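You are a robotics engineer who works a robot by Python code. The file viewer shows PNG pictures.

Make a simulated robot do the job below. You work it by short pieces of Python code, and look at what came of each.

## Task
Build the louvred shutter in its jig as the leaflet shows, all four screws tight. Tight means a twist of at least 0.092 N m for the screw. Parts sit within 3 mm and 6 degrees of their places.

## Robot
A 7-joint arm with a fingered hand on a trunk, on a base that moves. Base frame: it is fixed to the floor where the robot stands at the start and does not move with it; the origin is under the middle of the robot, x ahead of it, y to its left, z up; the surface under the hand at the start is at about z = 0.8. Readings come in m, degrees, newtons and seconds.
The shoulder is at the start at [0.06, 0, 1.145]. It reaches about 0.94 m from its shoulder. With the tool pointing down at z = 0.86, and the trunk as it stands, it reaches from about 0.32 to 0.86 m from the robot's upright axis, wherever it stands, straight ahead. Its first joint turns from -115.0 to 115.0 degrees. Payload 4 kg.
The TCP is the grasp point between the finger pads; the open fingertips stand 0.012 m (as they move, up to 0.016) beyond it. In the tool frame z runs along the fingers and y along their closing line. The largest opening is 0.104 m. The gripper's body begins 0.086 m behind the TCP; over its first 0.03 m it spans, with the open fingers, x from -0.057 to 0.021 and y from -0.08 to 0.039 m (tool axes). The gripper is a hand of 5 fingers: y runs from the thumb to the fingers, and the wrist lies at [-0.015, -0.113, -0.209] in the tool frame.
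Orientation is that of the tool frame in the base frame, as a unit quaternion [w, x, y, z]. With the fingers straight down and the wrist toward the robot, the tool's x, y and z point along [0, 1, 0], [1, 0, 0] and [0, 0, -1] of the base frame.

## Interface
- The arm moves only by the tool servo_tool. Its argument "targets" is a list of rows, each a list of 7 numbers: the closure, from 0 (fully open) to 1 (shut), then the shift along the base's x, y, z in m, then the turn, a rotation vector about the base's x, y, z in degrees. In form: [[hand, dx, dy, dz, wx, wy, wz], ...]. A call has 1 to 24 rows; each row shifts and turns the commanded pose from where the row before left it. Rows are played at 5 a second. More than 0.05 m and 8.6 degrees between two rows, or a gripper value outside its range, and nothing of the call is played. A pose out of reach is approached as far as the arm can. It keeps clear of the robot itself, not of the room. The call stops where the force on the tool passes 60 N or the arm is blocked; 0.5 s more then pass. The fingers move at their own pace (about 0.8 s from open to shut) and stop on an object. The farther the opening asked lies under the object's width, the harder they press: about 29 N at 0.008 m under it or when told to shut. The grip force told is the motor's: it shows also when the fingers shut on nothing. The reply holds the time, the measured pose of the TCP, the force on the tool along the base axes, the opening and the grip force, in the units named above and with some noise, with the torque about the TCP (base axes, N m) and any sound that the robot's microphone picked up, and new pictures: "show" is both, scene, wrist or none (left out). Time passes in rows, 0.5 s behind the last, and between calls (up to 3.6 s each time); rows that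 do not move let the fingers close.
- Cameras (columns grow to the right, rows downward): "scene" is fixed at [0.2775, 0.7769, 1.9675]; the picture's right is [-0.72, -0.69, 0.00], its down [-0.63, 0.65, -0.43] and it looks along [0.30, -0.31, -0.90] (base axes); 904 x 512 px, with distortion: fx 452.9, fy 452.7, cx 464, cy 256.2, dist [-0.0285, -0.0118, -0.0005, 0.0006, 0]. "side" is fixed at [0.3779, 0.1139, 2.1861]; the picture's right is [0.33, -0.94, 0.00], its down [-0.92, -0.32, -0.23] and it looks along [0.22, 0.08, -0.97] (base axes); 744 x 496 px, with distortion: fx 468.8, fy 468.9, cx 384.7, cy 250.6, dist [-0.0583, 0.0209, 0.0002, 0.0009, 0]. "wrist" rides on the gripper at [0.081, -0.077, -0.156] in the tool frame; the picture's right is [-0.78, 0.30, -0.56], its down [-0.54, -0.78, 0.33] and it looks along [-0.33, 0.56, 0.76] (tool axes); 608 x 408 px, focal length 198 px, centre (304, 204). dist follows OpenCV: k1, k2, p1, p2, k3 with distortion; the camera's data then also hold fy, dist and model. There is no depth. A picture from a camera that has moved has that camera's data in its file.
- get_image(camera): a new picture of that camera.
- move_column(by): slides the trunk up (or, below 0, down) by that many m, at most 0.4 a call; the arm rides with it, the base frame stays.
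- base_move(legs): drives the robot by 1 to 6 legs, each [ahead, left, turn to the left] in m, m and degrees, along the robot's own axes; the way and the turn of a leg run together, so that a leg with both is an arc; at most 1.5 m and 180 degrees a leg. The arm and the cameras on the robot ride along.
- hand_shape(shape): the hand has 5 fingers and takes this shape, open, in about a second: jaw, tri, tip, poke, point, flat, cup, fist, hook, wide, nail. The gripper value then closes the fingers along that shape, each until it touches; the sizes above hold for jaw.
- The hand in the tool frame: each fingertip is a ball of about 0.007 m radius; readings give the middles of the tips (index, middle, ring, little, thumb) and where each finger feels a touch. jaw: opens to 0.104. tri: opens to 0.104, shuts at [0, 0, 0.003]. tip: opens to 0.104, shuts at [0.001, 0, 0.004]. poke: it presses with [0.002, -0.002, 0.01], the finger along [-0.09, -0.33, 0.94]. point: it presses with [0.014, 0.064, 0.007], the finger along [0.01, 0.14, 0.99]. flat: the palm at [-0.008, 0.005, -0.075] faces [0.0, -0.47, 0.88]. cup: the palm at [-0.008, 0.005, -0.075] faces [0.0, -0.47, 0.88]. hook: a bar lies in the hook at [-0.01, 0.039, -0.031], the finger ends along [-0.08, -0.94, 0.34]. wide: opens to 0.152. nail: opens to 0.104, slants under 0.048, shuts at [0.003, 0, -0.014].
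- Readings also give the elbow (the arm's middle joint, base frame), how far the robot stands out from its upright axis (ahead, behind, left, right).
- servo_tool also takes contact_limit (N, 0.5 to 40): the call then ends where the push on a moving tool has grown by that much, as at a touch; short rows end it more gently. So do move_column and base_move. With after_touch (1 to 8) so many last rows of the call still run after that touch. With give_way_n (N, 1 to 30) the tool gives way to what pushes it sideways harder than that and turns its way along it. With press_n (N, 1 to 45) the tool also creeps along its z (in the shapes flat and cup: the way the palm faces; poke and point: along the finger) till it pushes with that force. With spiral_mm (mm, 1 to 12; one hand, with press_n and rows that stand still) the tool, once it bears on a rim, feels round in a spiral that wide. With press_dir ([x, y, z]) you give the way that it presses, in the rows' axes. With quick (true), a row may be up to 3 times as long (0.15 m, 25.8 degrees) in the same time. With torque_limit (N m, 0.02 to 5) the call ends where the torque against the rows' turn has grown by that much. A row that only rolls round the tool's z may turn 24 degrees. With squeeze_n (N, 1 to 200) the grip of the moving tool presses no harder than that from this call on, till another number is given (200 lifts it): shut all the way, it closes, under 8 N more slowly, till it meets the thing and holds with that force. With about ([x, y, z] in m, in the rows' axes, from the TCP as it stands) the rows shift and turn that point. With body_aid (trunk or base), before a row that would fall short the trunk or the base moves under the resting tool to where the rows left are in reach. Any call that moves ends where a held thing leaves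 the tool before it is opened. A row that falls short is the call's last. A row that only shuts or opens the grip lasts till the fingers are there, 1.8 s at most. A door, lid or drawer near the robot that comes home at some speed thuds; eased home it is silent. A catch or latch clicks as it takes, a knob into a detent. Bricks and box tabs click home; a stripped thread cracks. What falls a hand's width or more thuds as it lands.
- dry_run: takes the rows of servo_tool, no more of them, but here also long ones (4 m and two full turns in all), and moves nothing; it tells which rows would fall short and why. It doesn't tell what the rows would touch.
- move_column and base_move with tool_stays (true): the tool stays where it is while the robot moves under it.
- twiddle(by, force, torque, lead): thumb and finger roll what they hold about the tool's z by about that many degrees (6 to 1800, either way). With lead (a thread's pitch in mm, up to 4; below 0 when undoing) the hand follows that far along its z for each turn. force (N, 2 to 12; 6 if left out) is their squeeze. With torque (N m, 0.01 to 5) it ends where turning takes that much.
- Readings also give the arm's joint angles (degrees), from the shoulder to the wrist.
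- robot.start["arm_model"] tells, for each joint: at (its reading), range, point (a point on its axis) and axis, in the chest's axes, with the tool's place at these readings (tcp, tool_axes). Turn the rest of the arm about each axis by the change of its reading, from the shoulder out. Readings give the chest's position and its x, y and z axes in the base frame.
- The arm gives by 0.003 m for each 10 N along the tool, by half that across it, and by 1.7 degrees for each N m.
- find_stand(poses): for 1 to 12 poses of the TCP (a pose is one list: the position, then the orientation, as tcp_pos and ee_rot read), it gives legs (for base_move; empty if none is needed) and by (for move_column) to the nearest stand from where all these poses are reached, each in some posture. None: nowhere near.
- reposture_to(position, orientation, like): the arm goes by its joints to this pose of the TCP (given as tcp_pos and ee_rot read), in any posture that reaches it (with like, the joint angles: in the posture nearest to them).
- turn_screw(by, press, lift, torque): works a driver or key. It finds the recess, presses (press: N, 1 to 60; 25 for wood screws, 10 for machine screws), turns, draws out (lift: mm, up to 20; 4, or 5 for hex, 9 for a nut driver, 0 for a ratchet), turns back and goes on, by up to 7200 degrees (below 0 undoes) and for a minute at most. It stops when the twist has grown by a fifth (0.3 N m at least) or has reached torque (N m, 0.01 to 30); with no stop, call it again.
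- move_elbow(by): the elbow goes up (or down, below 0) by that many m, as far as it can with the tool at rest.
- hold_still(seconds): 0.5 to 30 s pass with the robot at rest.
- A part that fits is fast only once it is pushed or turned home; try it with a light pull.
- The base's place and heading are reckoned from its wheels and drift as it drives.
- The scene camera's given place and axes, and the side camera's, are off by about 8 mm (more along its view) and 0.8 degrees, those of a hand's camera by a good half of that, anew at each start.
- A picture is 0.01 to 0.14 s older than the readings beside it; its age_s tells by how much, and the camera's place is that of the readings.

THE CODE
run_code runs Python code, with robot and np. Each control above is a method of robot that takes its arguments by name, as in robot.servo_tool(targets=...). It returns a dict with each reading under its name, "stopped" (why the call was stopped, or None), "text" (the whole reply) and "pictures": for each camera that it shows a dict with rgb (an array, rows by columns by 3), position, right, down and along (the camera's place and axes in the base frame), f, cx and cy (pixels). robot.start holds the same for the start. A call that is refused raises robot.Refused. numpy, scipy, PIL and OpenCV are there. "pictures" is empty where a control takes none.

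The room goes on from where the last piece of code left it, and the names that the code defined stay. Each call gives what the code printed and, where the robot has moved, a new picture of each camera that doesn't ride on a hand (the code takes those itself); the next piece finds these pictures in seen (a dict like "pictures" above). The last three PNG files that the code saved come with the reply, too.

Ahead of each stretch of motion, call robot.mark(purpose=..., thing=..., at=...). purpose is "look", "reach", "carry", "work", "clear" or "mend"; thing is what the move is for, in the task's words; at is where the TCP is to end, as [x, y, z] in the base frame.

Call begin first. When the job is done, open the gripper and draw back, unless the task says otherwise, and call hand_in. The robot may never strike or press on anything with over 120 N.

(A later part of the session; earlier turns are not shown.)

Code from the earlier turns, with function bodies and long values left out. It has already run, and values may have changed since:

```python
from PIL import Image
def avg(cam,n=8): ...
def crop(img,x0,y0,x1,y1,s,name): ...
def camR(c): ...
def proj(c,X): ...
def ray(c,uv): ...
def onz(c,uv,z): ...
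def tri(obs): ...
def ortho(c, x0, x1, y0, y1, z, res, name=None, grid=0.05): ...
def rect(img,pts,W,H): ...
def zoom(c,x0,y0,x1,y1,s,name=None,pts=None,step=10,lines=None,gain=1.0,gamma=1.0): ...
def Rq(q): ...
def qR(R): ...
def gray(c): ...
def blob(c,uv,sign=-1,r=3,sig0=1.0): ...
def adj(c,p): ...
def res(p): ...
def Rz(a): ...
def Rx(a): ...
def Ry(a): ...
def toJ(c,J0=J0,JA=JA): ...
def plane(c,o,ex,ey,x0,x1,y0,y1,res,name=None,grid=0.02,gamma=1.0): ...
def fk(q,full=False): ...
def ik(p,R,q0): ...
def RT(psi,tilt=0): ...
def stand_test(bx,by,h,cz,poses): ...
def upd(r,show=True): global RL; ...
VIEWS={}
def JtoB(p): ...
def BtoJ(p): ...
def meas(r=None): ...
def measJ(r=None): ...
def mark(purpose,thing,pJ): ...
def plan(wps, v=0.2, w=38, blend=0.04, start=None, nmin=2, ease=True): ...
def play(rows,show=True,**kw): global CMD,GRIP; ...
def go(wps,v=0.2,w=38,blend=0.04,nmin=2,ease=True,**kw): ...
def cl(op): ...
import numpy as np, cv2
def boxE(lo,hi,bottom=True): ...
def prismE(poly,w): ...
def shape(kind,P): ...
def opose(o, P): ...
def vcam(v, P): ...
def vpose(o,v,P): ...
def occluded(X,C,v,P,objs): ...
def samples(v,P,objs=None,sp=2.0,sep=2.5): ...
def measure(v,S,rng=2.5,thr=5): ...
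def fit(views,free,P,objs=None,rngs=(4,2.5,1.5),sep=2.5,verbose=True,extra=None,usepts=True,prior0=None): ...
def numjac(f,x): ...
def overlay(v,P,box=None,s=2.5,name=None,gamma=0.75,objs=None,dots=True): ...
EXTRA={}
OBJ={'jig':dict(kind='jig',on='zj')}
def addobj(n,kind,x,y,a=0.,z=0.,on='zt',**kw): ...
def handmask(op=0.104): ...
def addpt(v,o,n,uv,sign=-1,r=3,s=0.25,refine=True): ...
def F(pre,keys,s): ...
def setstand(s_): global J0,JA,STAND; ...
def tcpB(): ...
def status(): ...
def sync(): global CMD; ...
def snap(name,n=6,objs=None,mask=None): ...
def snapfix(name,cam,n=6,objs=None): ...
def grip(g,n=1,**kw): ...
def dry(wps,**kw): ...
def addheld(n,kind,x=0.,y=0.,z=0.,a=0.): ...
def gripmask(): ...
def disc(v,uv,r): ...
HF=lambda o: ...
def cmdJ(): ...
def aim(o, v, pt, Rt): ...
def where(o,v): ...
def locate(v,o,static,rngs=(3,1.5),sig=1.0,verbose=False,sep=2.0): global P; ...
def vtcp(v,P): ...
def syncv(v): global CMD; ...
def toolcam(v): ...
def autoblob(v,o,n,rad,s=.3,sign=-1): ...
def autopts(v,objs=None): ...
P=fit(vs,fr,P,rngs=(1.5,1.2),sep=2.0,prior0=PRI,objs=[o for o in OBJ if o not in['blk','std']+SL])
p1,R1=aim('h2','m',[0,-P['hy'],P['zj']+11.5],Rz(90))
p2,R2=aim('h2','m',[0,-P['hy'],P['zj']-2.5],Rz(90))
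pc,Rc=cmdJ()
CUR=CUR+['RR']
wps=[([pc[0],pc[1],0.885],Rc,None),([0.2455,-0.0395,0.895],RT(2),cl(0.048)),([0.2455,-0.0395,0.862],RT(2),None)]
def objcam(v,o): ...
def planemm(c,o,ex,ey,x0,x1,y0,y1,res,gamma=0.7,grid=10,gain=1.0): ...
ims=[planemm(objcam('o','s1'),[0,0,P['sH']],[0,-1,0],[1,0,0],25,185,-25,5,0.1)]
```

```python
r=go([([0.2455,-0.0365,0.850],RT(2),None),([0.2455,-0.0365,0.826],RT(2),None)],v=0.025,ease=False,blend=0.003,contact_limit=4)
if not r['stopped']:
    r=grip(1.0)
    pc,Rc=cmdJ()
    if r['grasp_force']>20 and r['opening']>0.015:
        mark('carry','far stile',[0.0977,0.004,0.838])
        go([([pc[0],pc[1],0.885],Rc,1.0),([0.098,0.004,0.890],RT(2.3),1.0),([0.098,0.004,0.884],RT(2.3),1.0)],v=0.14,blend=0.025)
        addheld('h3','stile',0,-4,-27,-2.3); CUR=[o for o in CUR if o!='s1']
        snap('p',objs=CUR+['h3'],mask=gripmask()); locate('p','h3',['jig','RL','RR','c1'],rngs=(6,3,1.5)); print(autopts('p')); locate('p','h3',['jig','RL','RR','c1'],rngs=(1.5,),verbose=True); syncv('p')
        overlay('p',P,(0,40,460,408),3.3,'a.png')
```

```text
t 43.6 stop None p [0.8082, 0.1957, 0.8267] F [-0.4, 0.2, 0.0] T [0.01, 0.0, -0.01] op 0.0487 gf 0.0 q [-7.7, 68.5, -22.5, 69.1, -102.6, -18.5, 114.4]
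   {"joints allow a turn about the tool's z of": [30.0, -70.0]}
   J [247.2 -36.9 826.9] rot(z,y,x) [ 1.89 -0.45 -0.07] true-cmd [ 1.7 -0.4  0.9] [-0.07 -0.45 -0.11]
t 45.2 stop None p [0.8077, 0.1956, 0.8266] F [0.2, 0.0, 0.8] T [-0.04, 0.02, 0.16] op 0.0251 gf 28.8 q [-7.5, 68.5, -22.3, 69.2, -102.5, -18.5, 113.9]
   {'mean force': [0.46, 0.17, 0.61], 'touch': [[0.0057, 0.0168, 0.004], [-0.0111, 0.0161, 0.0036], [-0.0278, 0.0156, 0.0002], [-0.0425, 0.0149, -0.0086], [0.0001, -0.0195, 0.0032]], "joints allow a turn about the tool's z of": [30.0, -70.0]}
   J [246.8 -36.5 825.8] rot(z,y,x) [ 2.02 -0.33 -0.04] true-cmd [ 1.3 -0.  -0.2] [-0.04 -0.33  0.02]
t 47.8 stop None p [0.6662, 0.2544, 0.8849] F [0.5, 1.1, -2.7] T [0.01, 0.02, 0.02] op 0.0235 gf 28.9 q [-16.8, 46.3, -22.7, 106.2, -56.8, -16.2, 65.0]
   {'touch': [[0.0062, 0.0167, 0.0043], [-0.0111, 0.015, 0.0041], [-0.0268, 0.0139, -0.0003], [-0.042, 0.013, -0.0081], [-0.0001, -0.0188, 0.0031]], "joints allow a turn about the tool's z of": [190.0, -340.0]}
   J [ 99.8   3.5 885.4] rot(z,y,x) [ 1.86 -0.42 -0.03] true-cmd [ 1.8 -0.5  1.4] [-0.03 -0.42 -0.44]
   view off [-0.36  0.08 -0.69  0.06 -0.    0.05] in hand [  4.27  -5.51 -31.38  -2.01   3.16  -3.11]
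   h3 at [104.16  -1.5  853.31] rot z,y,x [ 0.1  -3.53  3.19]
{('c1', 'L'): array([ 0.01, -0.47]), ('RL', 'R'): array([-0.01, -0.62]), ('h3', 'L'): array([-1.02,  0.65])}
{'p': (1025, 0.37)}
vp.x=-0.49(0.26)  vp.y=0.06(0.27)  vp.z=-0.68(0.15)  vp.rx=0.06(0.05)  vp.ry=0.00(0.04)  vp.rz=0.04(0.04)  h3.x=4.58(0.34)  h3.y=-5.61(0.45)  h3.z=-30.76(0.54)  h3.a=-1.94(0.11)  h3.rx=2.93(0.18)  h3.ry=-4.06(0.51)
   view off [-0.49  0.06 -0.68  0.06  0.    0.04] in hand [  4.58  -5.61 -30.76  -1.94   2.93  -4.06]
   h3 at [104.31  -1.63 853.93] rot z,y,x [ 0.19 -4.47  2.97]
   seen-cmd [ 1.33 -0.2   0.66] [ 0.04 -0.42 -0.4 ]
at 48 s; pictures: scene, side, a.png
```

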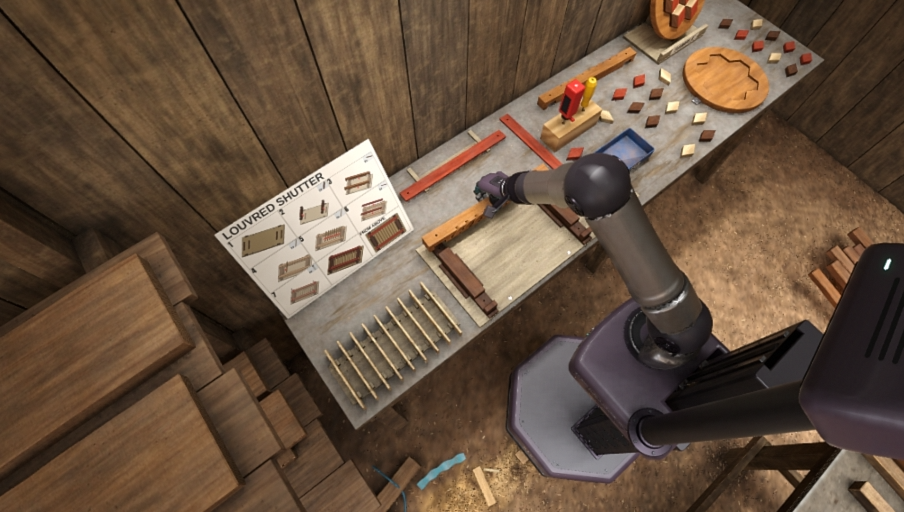

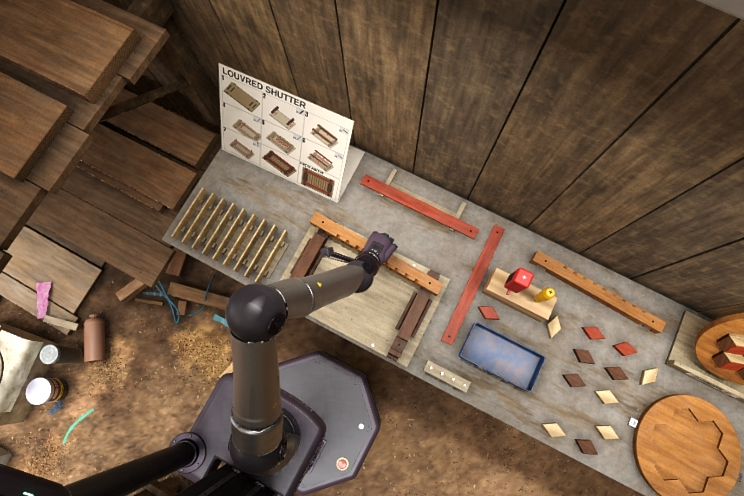

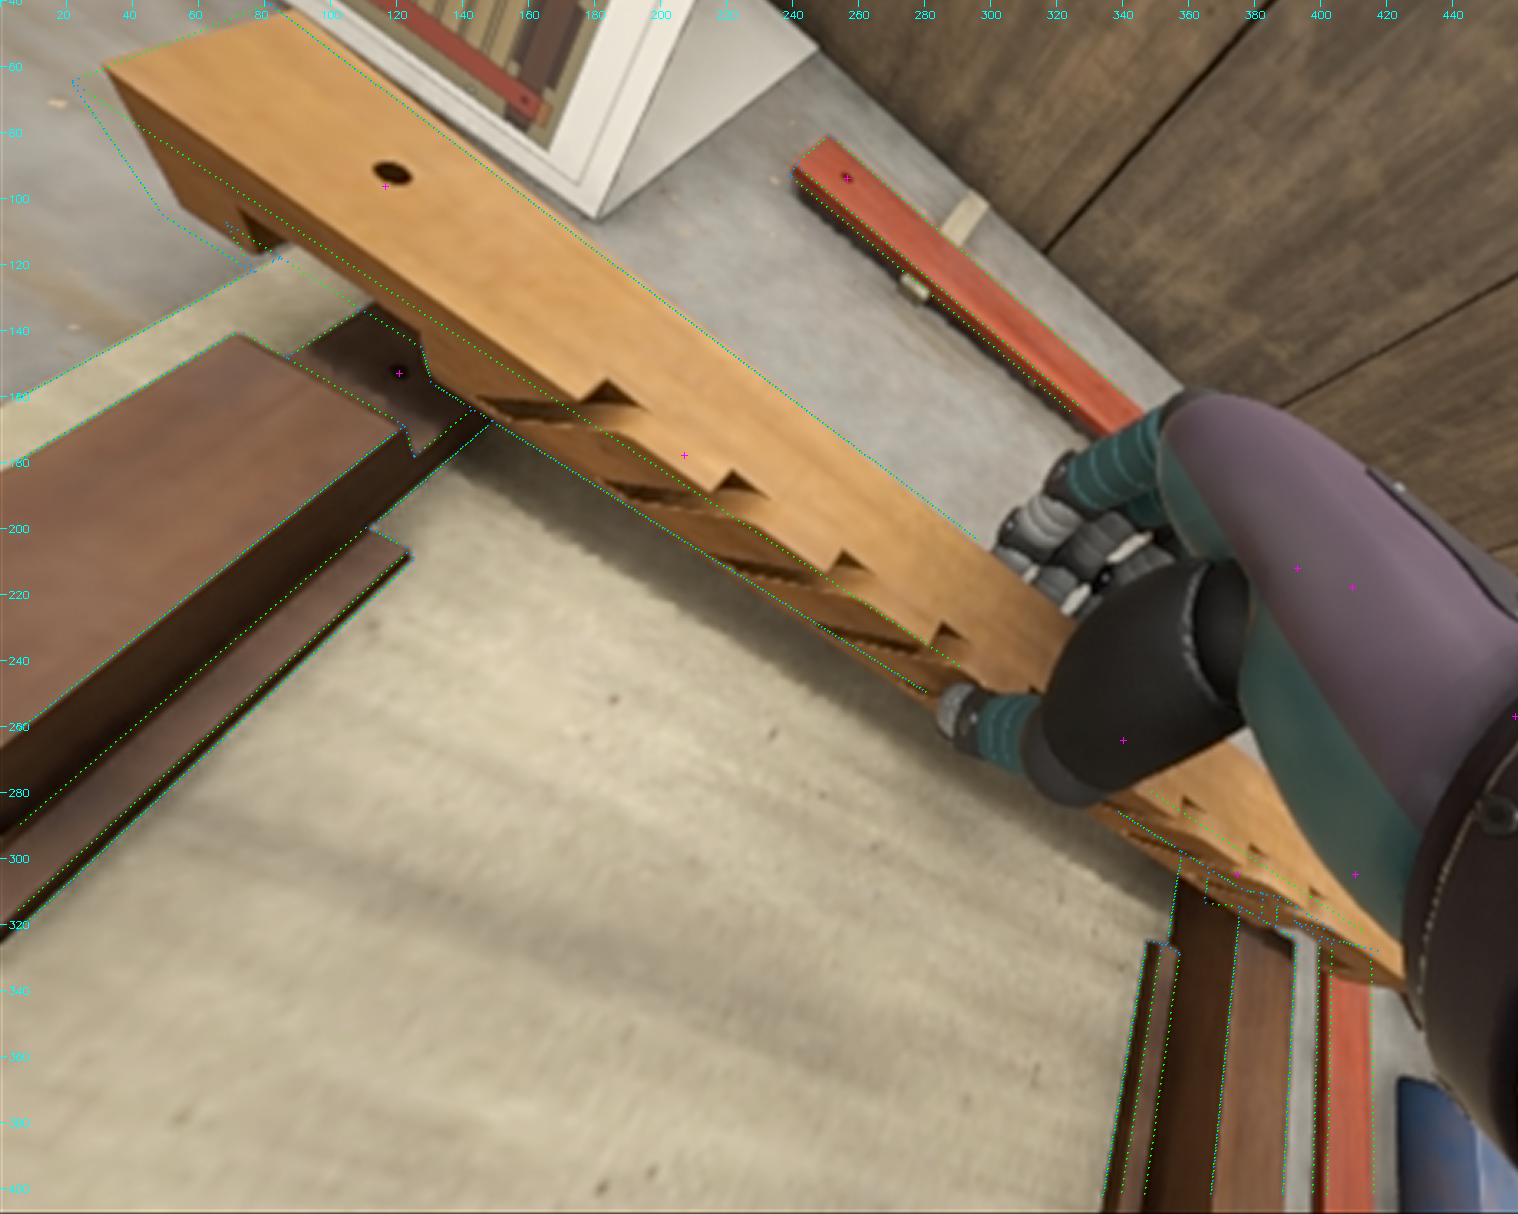

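```python
VIEWS['p']['pts']={k:v for k,v in VIEWS['p']['pts'].items() if k[0]!='h3'}
addpt('p','h3','L',disc('p',(119,92),10),refine=False,s=.3)
def score(v,o,Q):
    S,_=samples(v,Q,[o],sep=2.0); off,g,ok=measure(v,S,1.5); return float(np.sum(ok*np.exp(-off**2/.5)*np.minimum(g/15,1))),len(S)
def multistart(v,o,inits,rngs=(6,3,1.5),fr=None):
    best=None
    for d in inits:
        Q=dict(P); Q.update({o+'.'+k:x for k,x in d.items()})
        Q=fit([v],fr or {**F(o,'x y z',8),**F(o,'a rx ry',8)},Q,objs=[o],rngs=rngs,sep=2.0,verbose=False); sc=score(v,o,Q)
        print('    ',np.round([Q[o+'.'+k] for k in 'x y z a rx ry'.split()],2),np.round(sc))
        if best is None or sc[0]>best[0]: best=(sc[0],Q)
    return best[1]
P=multistart('p','h3',[dict(x=-ry*.45,y=-5,z=-27,a=-2.5,rx=rx,ry=ry) for ry in(0,6,12) for rx in(-2,1)])
locate('p','h3',['jig','RL','RR','c1'],rngs=(1.5,),verbose=True)
overlay('p',P,(0,40,460,408),3.3,'a.png')
```

```text
[  2.28  -2.93 -27.14  -3.72   0.04   0.26] [139. 551.]
     [  6.2   -0.53 -36.44  -2.95   2.81  -0.56] [259. 547.]
     [  0.98  -6.98 -26.57  -2.72   2.94  -1.81] [ 94. 565.]
     [  4.1   -1.98 -31.4   -3.17   1.52   0.61] [187. 548.]
     [  0.4   -7.01 -25.1   -2.74   2.18  -0.56] [ 86. 560.]
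     [ -3.05  -6.88 -19.6   -3.52  -0.32   3.98] [114. 558.]
{'p': (1187, 0.35)}
vp.x=-0.56(0.26)  vp.y=0.06(0.27)  vp.z=-0.67(0.15)  vp.rx=0.07(0.05)  vp.ry=-0.00(0.04)  vp.rz=0.02(0.04)  h3.x=5.88(0.31)  h3.y=-0.26(0.33)  h3.z=-36.18(0.64)  h3.a=-3.20(0.08)  h3.rx=2.48(0.20)  h3.ry=-0.52(0.32)
   view off [-0.56  0.06 -0.67  0.07 -0.    0.02] in hand [  5.88  -0.26 -36.18  -3.2    2.48  -0.52]
   h3 at [105.41   3.74 848.53] rot z,y,x [-1.27 -0.99  2.51]
at 48 s; pictures: a.png
```

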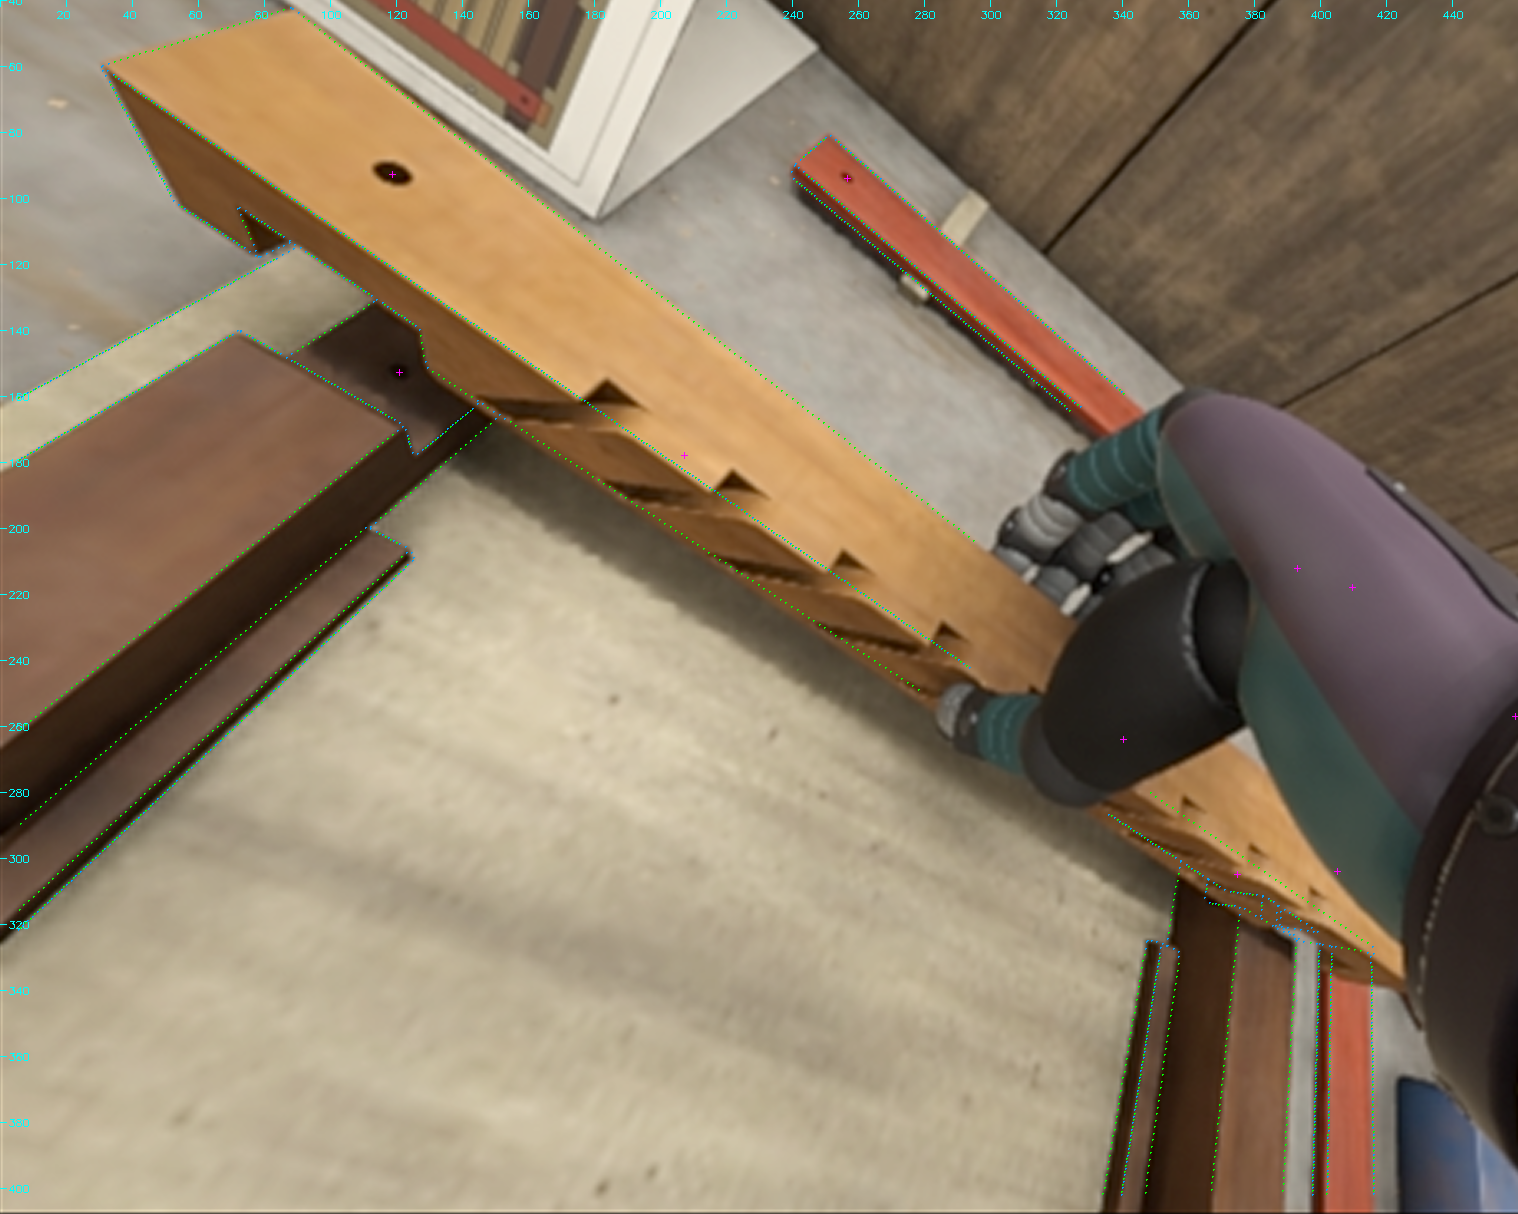

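```python
P.update(qP=32.0,qA=40.0,qY=0.0,qW=7.8,qD=8.2,qL=7.7,qC=2.0)
def stile_shape(P,sg):
    L,w,h,n,d,c=P['sL']/2,P['sW']/2,P['sH'],P['sN']/2,P['sD'],P['hy']; ch=P['qC']
    xi=sg*w; xo=-sg*w; xb=sg*(w-P['qD']); t=np.tan(np.radians(P['qA'])); E=[]; pts={'L':(0,c,h),'R':(0,-c,h)}
    low=[(L,h),(L,0),(c+n+ch,0),(c+n,3),(c+n,d),(c-n,d),(c-n,3),(c-n-ch,0),(n-c+ch,0),(n-c,3),(n-c,d),(-c-n,d),(-c-n,3),(-c-n-ch,0),(-L,0),(-L,h)]
    for a,b in zip(low[:-1],low[1:]): E+=[[(xi,)+a,(xi,)+b],[(xo,)+a,(xo,)+b]]
    for a in low: E.append([(xi,)+a,(xo,)+a])
    E.append([(xo,L,h),(xo,-L,h)]); y=L
    for k in range(9):
        yc=P['qY']+(4-k)*P['qP']; yl=yc-P['qL']; yr=yc-h/2*t-P['qW']/2
        E.append([(xi,y,h),(xi,yl,h)]); y=yr-2
        E+=[[(xi,yl,h),(xb,yl,h)],[(xb,yl,h),(xb,yl-7,h)]]
        E.append([(xi,yc+P['qW']/2-(28-h/2)*t,28),(xi,yc+P['qW']/2-(7-h/2)*t,7)])
        E.append([(xi,yc-P['qW']/2-(31-h/2)*t,31),(xi,yc-P['qW']/2-(6-h/2)*t,6)])
        pts['q%d'%k]=(xb,yl,h)
    E.append([(xi,y,h),(xi,-L,h)])
    B=[[(-w,-L,d),(w,L,h)],[(-w,-L,0),(w,-c-n-1,h)],[(-w,n-c+1,0),(w,c-n-1,h)],[(-w,c+n+1,0),(w,L,h)]]
    return np.array(E,float),np.array(B,float),{k:np.array(v,float) for k,v in pts.items()}
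EXTRA['stileF']=lambda P:stile_shape(P,-1); EXTRA['stileN']=lambda P:stile_shape(P,1)
OBJ['s1']['kind']='stileF'; OBJ['h3']['kind']='stileF'; OBJ['s2']['kind']='stileN'
for k,uv in {0:(183.6,154.5),1:(221.8,182.2),2:(255.5,206.5),3:(286,228.3),6:(358.5,281),7:(379,295.7),8:(397.3,308.6)}.items(): addpt('p','h3','q%d'%k,uv,s=.7,refine=False)
P=fit(['p'],{**F('h3','x y z',15),**F('h3','a rx ry',10)},P,objs=['h3'],rngs=(0.2,0.2,3,1.5),sep=2.0)
for k in range(9): VIEWS['p']['pts'].pop(('h3','q%d'%k),None)
fr={**F('','qP',.3),**F('','qA qY qW qD qL qC',2),**F('','sW sH sD sN sL',1),**F('s1','x y a',1),**HF('h3')}
for v in 'ilon': fr.update({**F('v'+v,'x y z',.3),**F('v'+v,'rx ry rz',.03)})
P=fit(list('ilonp'),fr,P,objs=['s1','h3'],rngs=(1.5,1.2),sep=1.8)
locate('p','h3',['jig','RL','RR','c1'],rngs=(1.5,),verbose=True)
overlay('p',P,(0,40,460,408),3.3,'a.png'); overlay('l',P,(130,30,340,200),7,'b.png')
```

```text
{'p': (618, 0.45)}
h3.x=-0.52(0.12)  h3.y=-2.92(0.09)  h3.z=-27.06(0.16)  h3.a=-4.70(0.03)  h3.rx=0.45(0.06)  h3.ry=-0.52(0.20)
{'i': (284, 0.13), 'l': (289, 0.12), 'o': (594, 0.13), 'n': (86, 0.23), 'p': (654, 0.22)}
qP=32.05(0.06)  qA=41.81(0.72)  qY=1.68(0.28)  qW=8.64(0.26)  qD=8.04(0.11)  qL=9.20(0.18)  qC=2.00(2.00)  sW=35.25(0.12)  sH=34.76(0.13)  sD=17.30(0.19)  sN=36.54(0.24)  sL=420.09(0.23)  s1.x=245.80(0.23)  s1.y=-40.48(0.20)  s1.a=-0.26(0.03)  h3.x=-0.74(0.16)  h3.y=-3.17(0.15)  h3.z=-27.26(0.27)  h3.a=-4.64(0.04)  h3.rx=0.60(0.08)  h3.ry=-0.25(0.20)  vi.x=-0.18(0.22)  vi.y=-0.66(0.21)  vi.z=-0.13(0.25)  vi.rx=-0.01(0.03)  vi.ry=0.01(0.03)  vi.rz=0.04(0.03)  vl.x=0.24(0.22)  vl.y=0.38(0.21)  vl.z=0.38(0.22)  vl.rx=-0.08(0.03)  vl.ry=0.04(0.03)  vl.rz=0.07(0.03)  vo.x=-0.59(0.20)  vo.y=-1.45(0.20)  vo.z=-0.07(0.20)  vo.rx=-0.02(0.03)  vo.ry=-0.01(0.03)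  vo.rz=-0.02(0.03)  vn.x=0.13(0.27)  vn.y=-1.28(0.25)  vn.z=1.22(0.22)  vn.rx=0.16(0.03)  vn.ry=-0.02(0.03)  vn.rz=-0.00(0.03)
{'p': (1403, 0.27)}
vp.x=-0.57(0.28)  vp.y=0.05(0.27)  vp.z=-0.67(0.15)  vp.rx=0.07(0.05)  vp.ry=-0.00(0.05)  vp.rz=0.02(0.05)  h3.x=-0.76(0.12)  h3.y=-3.17(0.09)  h3.z=-27.24(0.18)  h3.a=-4.65(0.03)  h3.rx=0.59(0.07)  h3.ry=-0.23(0.18)
   view off [-0.57  0.05 -0.67  0.07 -0.    0.02] in hand [ -0.76  -3.17 -27.24  -4.65   0.59  -0.23]
   h3 at [ 98.79   0.6  857.42] rot z,y,x [-2.75 -0.68  0.62]
at 48 s; pictures: a.png, b.png
```

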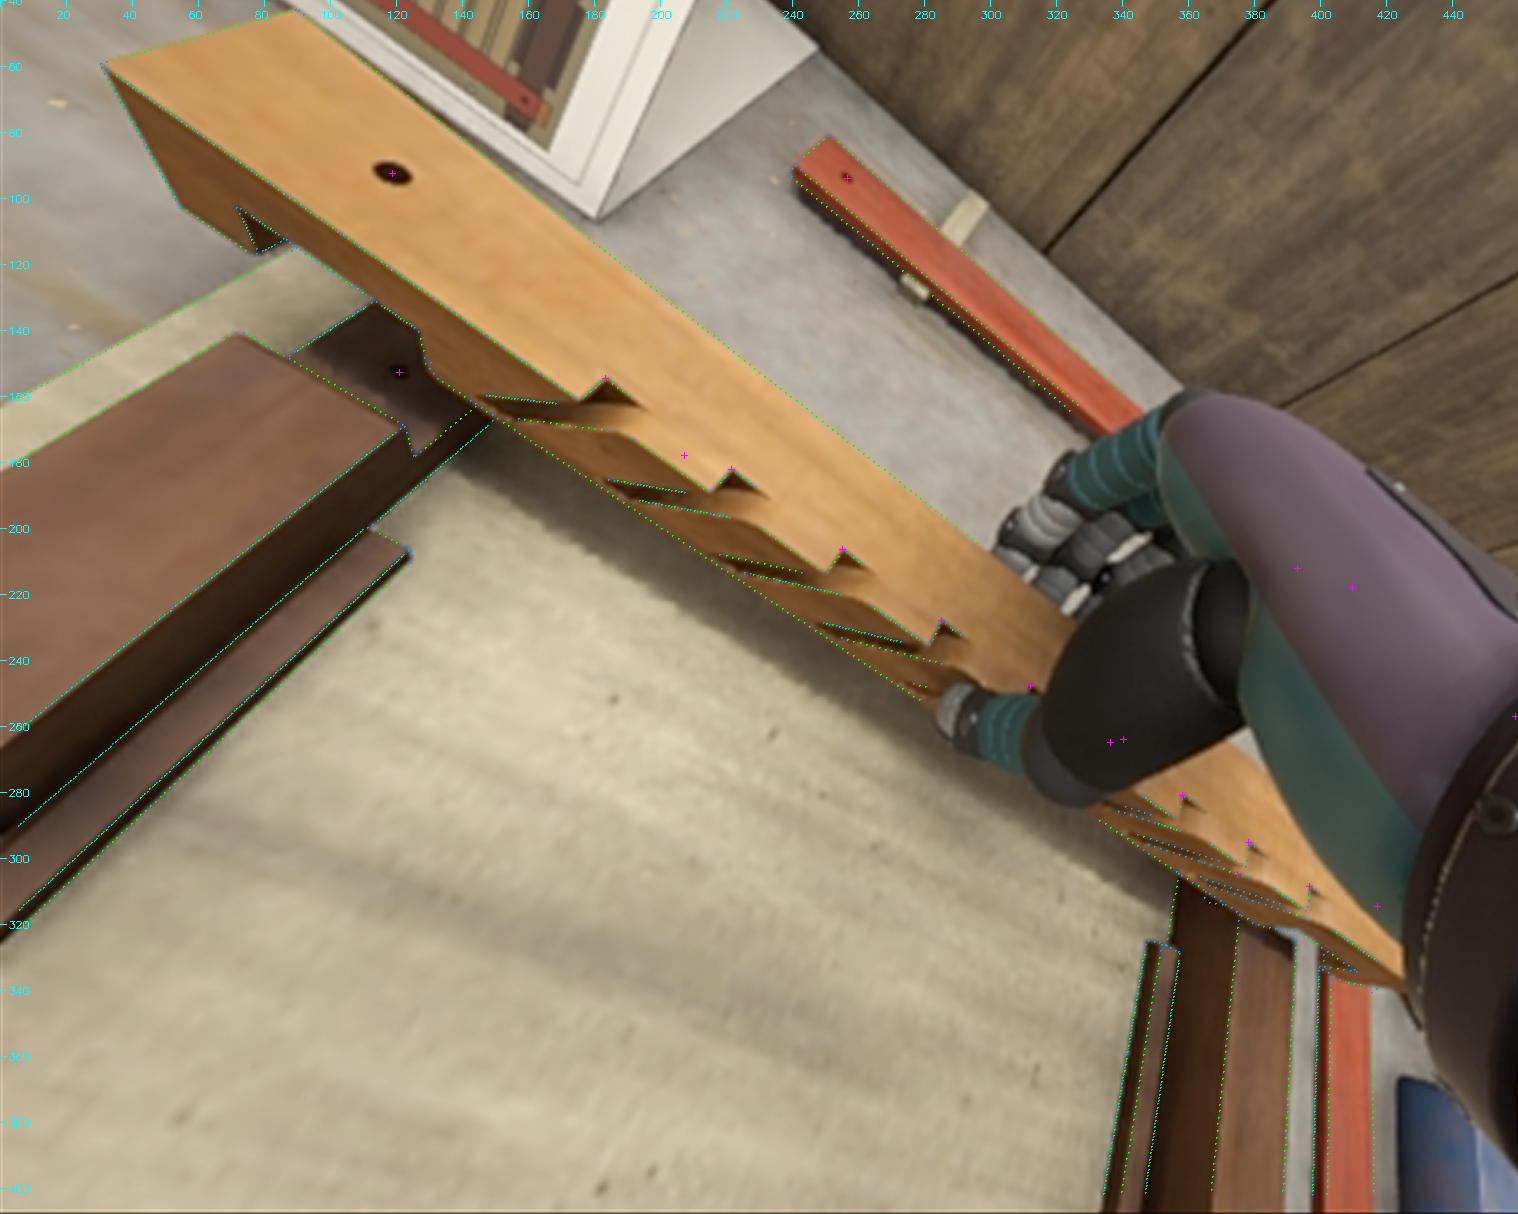

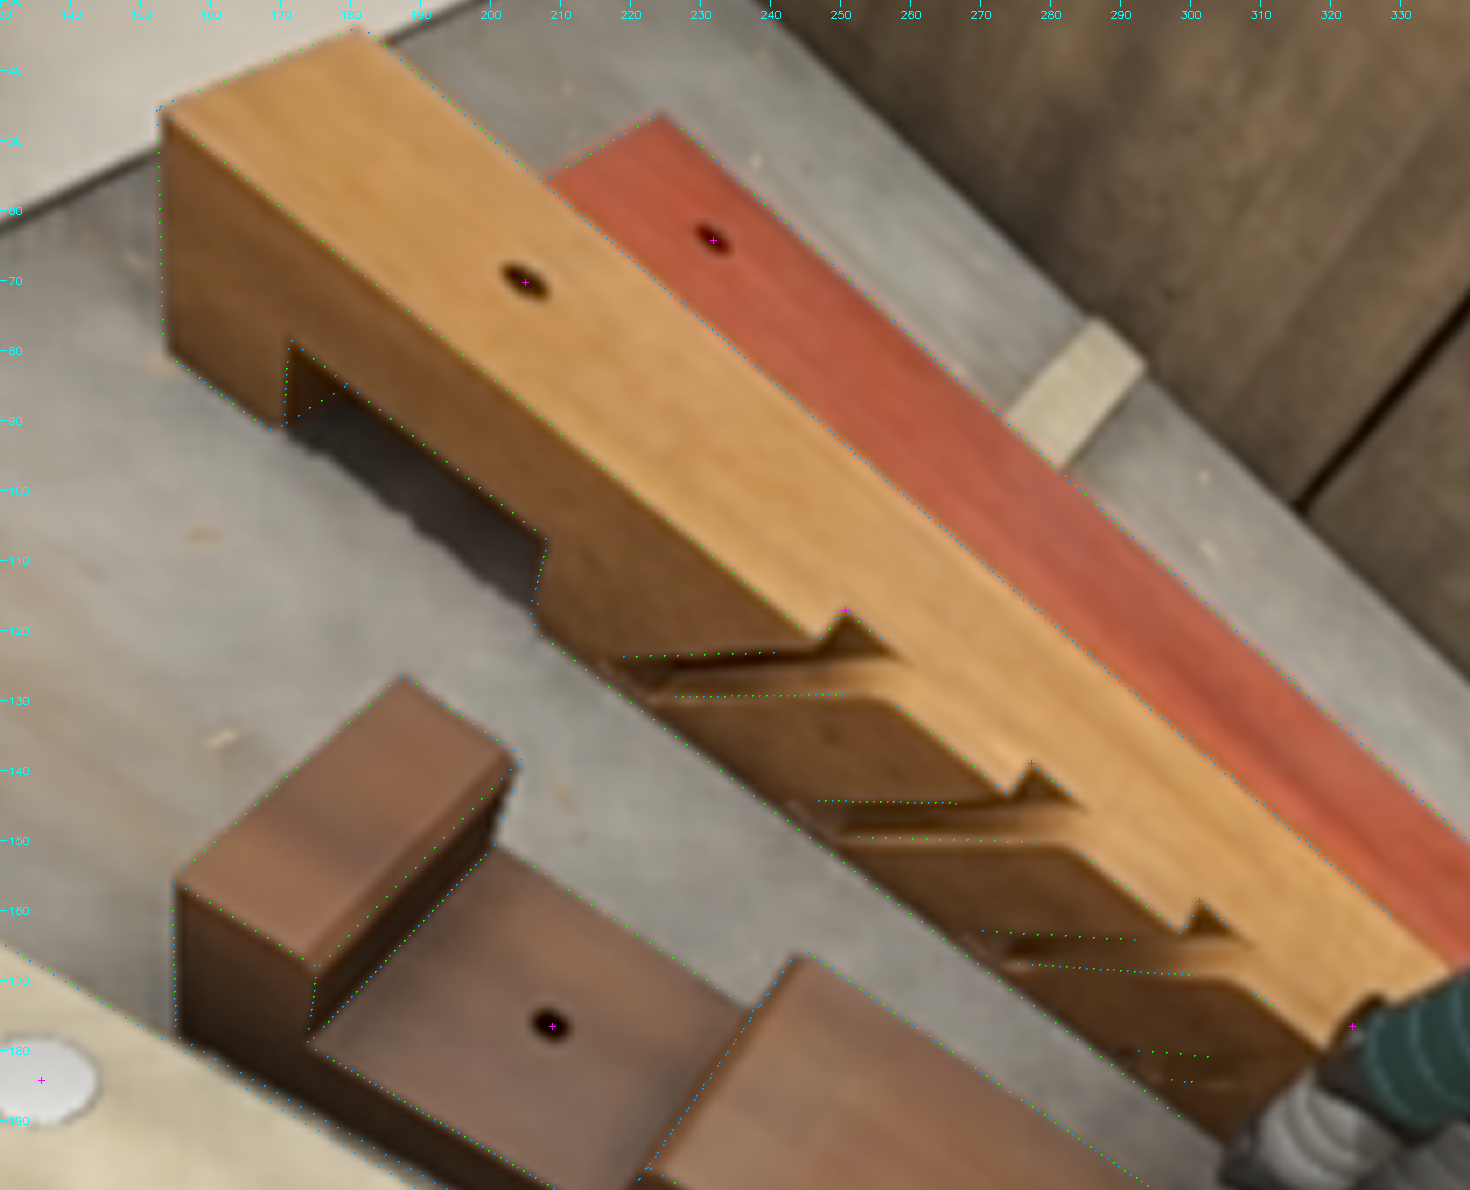

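```python
for v in 'ilmno': VIEWS[v]['objs']=[o for o in VIEWS[v]['objs']]
fr={**F('RL','x y',1),**F('RR','x y',1),'RL.a':.5,'RR.a':.5}
for v in 'ilmnop': fr.update({**F('v'+v,'x y z',.4),**F('v'+v,'rx ry rz',.04)})
P=fit(list('ilmnop'),fr,P,objs=['jig','RL','RR'],rngs=(1.5,),sep=2,verbose=False)
print({k:round(P[k],2) for k in fr if k[0]=='R'}); where('h3','p'); syncv('p')
xF=P['hx']+(P['RL.x']+P['RR.x'])/2; yF=(P['RL.y']+P['RR.y'])/2; aF=np.degrees((P['RR.x']-P['RL.x'])/350); print(xF,yF,aF)
p1,R1=aim('h3','p',[xF,yF,850],Rz(aF)); p2,R2=aim('h3','p',[xF,yF,833],Rz(aF))
go([(p1,R1,1.0),(p2,R2,1.0)],v=0.03,w=6,blend=0.002)
snap('q',objs=CUR+['h3'],mask=gripmask()); autopts('q'); locate('q','h3',['jig','RL','RR','c1'],rngs=(2,1.5)); syncv('q')
overlay('q',P,(0,40,460,408),3.3,'a.png')
```

```text
{'RL.x': -0.31, 'RL.y': 175.46, 'RR.x': 0.6, 'RR.y': -175.88, 'RL.a': 90.25, 'RR.a': 90.38}
   h3 at [ 98.73   0.51 857.48] rot z,y,x [-2.75 -0.68  0.62]
   seen-cmd [-0.14 -0.12  0.07] [-0.   -0.01 -0.01]
97.89088433889366 -0.2126281381215307 0.14792531723729985
t 49.4 stop None p [0.6673, 0.2548, 0.8639] F [-0.4, 0.8, 7.2] T [0.06, 0.0, -0.04] op 0.0232 gf 28.9 q [-16.5, 49.7, -23.1, 104.9, -56.0, -18.9, 62.0]
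   {'touch': [[0.0058, 0.0172, 0.0039], [-0.0115, 0.0158, 0.0045], [-0.0274, 0.015, 0.0009], [-0.043, 0.0146, -0.0074], [-0.0008, -0.0186, 0.0027]], "joints allow a turn about the tool's z of": [190.0, -340.0]}
   J [ 98.7   3.9 866.1] rot(z,y,x) [ 4.95  0.04 -0.61] true-cmd [0.2 0.6 5.9] [-0.02 -0.18  0.16]
   view off [-0.34 -0.26 -0.99  0.02  0.02 -0.01] in hand [ -1.46  -5.19 -25.32  -4.54  -0.19  -1.34]
   h3 at [ 97.27  -1.9  839.83] rot z,y,x [ 0.4  -1.28 -0.78]
   seen-cmd [-0.19  0.36  4.89] [-0.   -0.16  0.15]
at 49 s; pictures: scene, side, a.png
```

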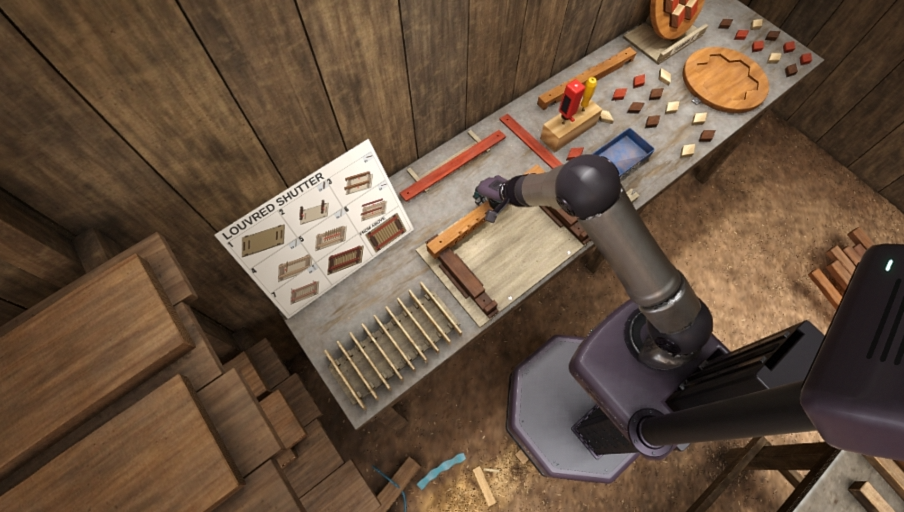

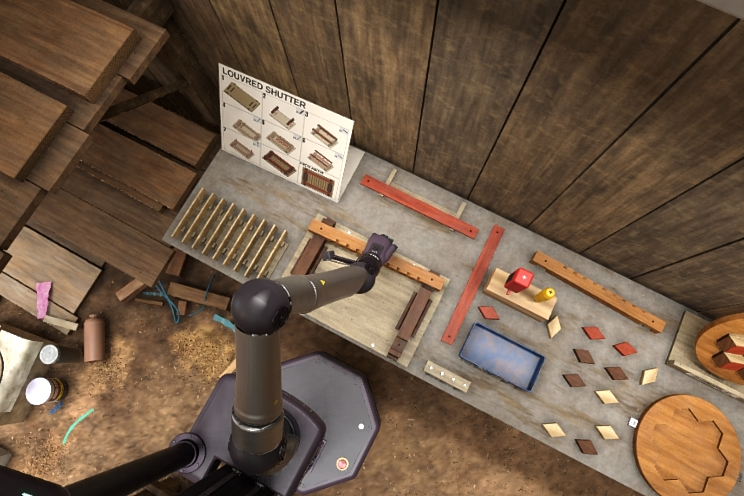

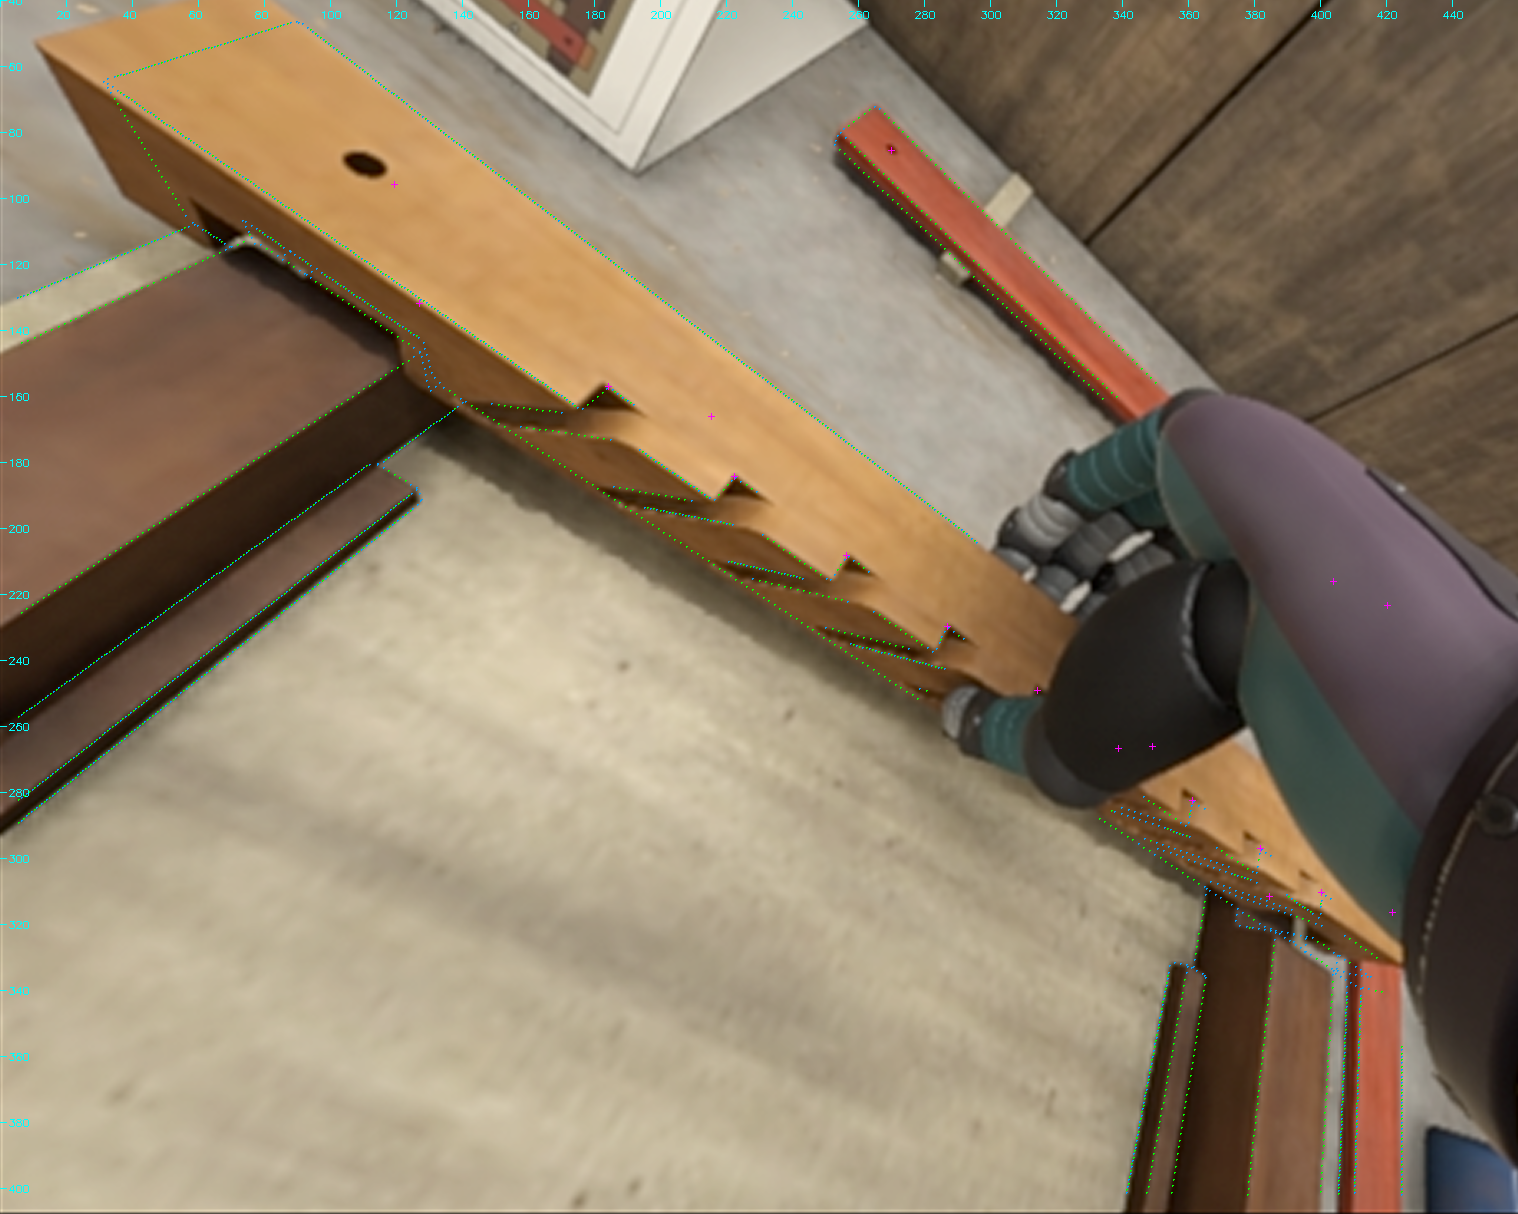

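```python
VIEWS['q']['pts']={k:v for k,v in VIEWS['q'].get('pts',{}).items() if k[0]!='h3'}
addpt('q','h3','L',disc('q',(110,90),11),refine=False,s=.3)
for k,uv in {0:(184,157),1:(222.5,184.2),2:(256,208),3:(286.5,229.5),6:(358,279),7:(377,292),8:(394,303.3)}.items(): addpt('q','h3','q%d'%k,uv,s=1.0,refine=False)
P=fit(['q'],{**F('h3','x y z',15),**F('h3','a rx ry',10)},P,objs=['h3'],rngs=(0.2,0.2,3,1.5),sep=2.0)
for k in range(9): VIEWS['q']['pts'].pop(('h3','q%d'%k),None)
locate('q','h3',['jig','RL','RR','c1'],rngs=(1.5,),verbose=True)
overlay('q',P,(0,20,460,408),3.3,'a.png')
Dq=snapfix('Dq','side',objs=['jig','RL','RR','h3']); Dq['tcpview']='q'
Sq=snapfix('Sq','scene',objs=['jig','RL','RR','h3']); Sq['tcpview']='q'
overlay('Dq',P,(280,200,460,320),8,'b.png'); overlay('Sq',P,(410,150,570,280),8,'c.png')
```

```text
{'q': (627, 0.18)}
h3.x=-0.77(0.12)  h3.y=-3.05(0.08)  h3.z=-26.94(0.18)  h3.a=-2.37(0.03)  h3.rx=2.83(0.07)  h3.ry=0.41(0.18)
{'q': (1345, 0.17)}
vq.x=-0.02(0.29)  vq.y=-0.27(0.24)  vq.z=-0.96(0.14)  vq.rx=0.02(0.05)  vq.ry=0.05(0.04)  vq.rz=0.00(0.04)  h3.x=-0.77(0.12)  h3.y=-3.04(0.09)  h3.z=-26.94(0.19)  h3.a=-2.37(0.03)  h3.rx=2.83(0.07)  h3.ry=0.42(0.18)
   view off [-0.02 -0.27 -0.96  0.02  0.05  0.  ] in hand [ -0.77  -3.04 -26.94  -2.37   2.83   0.42]
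   h3 at [ 98.02   0.29 838.17] rot z,y,x [2.55 0.64 2.22]
at 49 s; pictures: a.png, b.png, c.png
```

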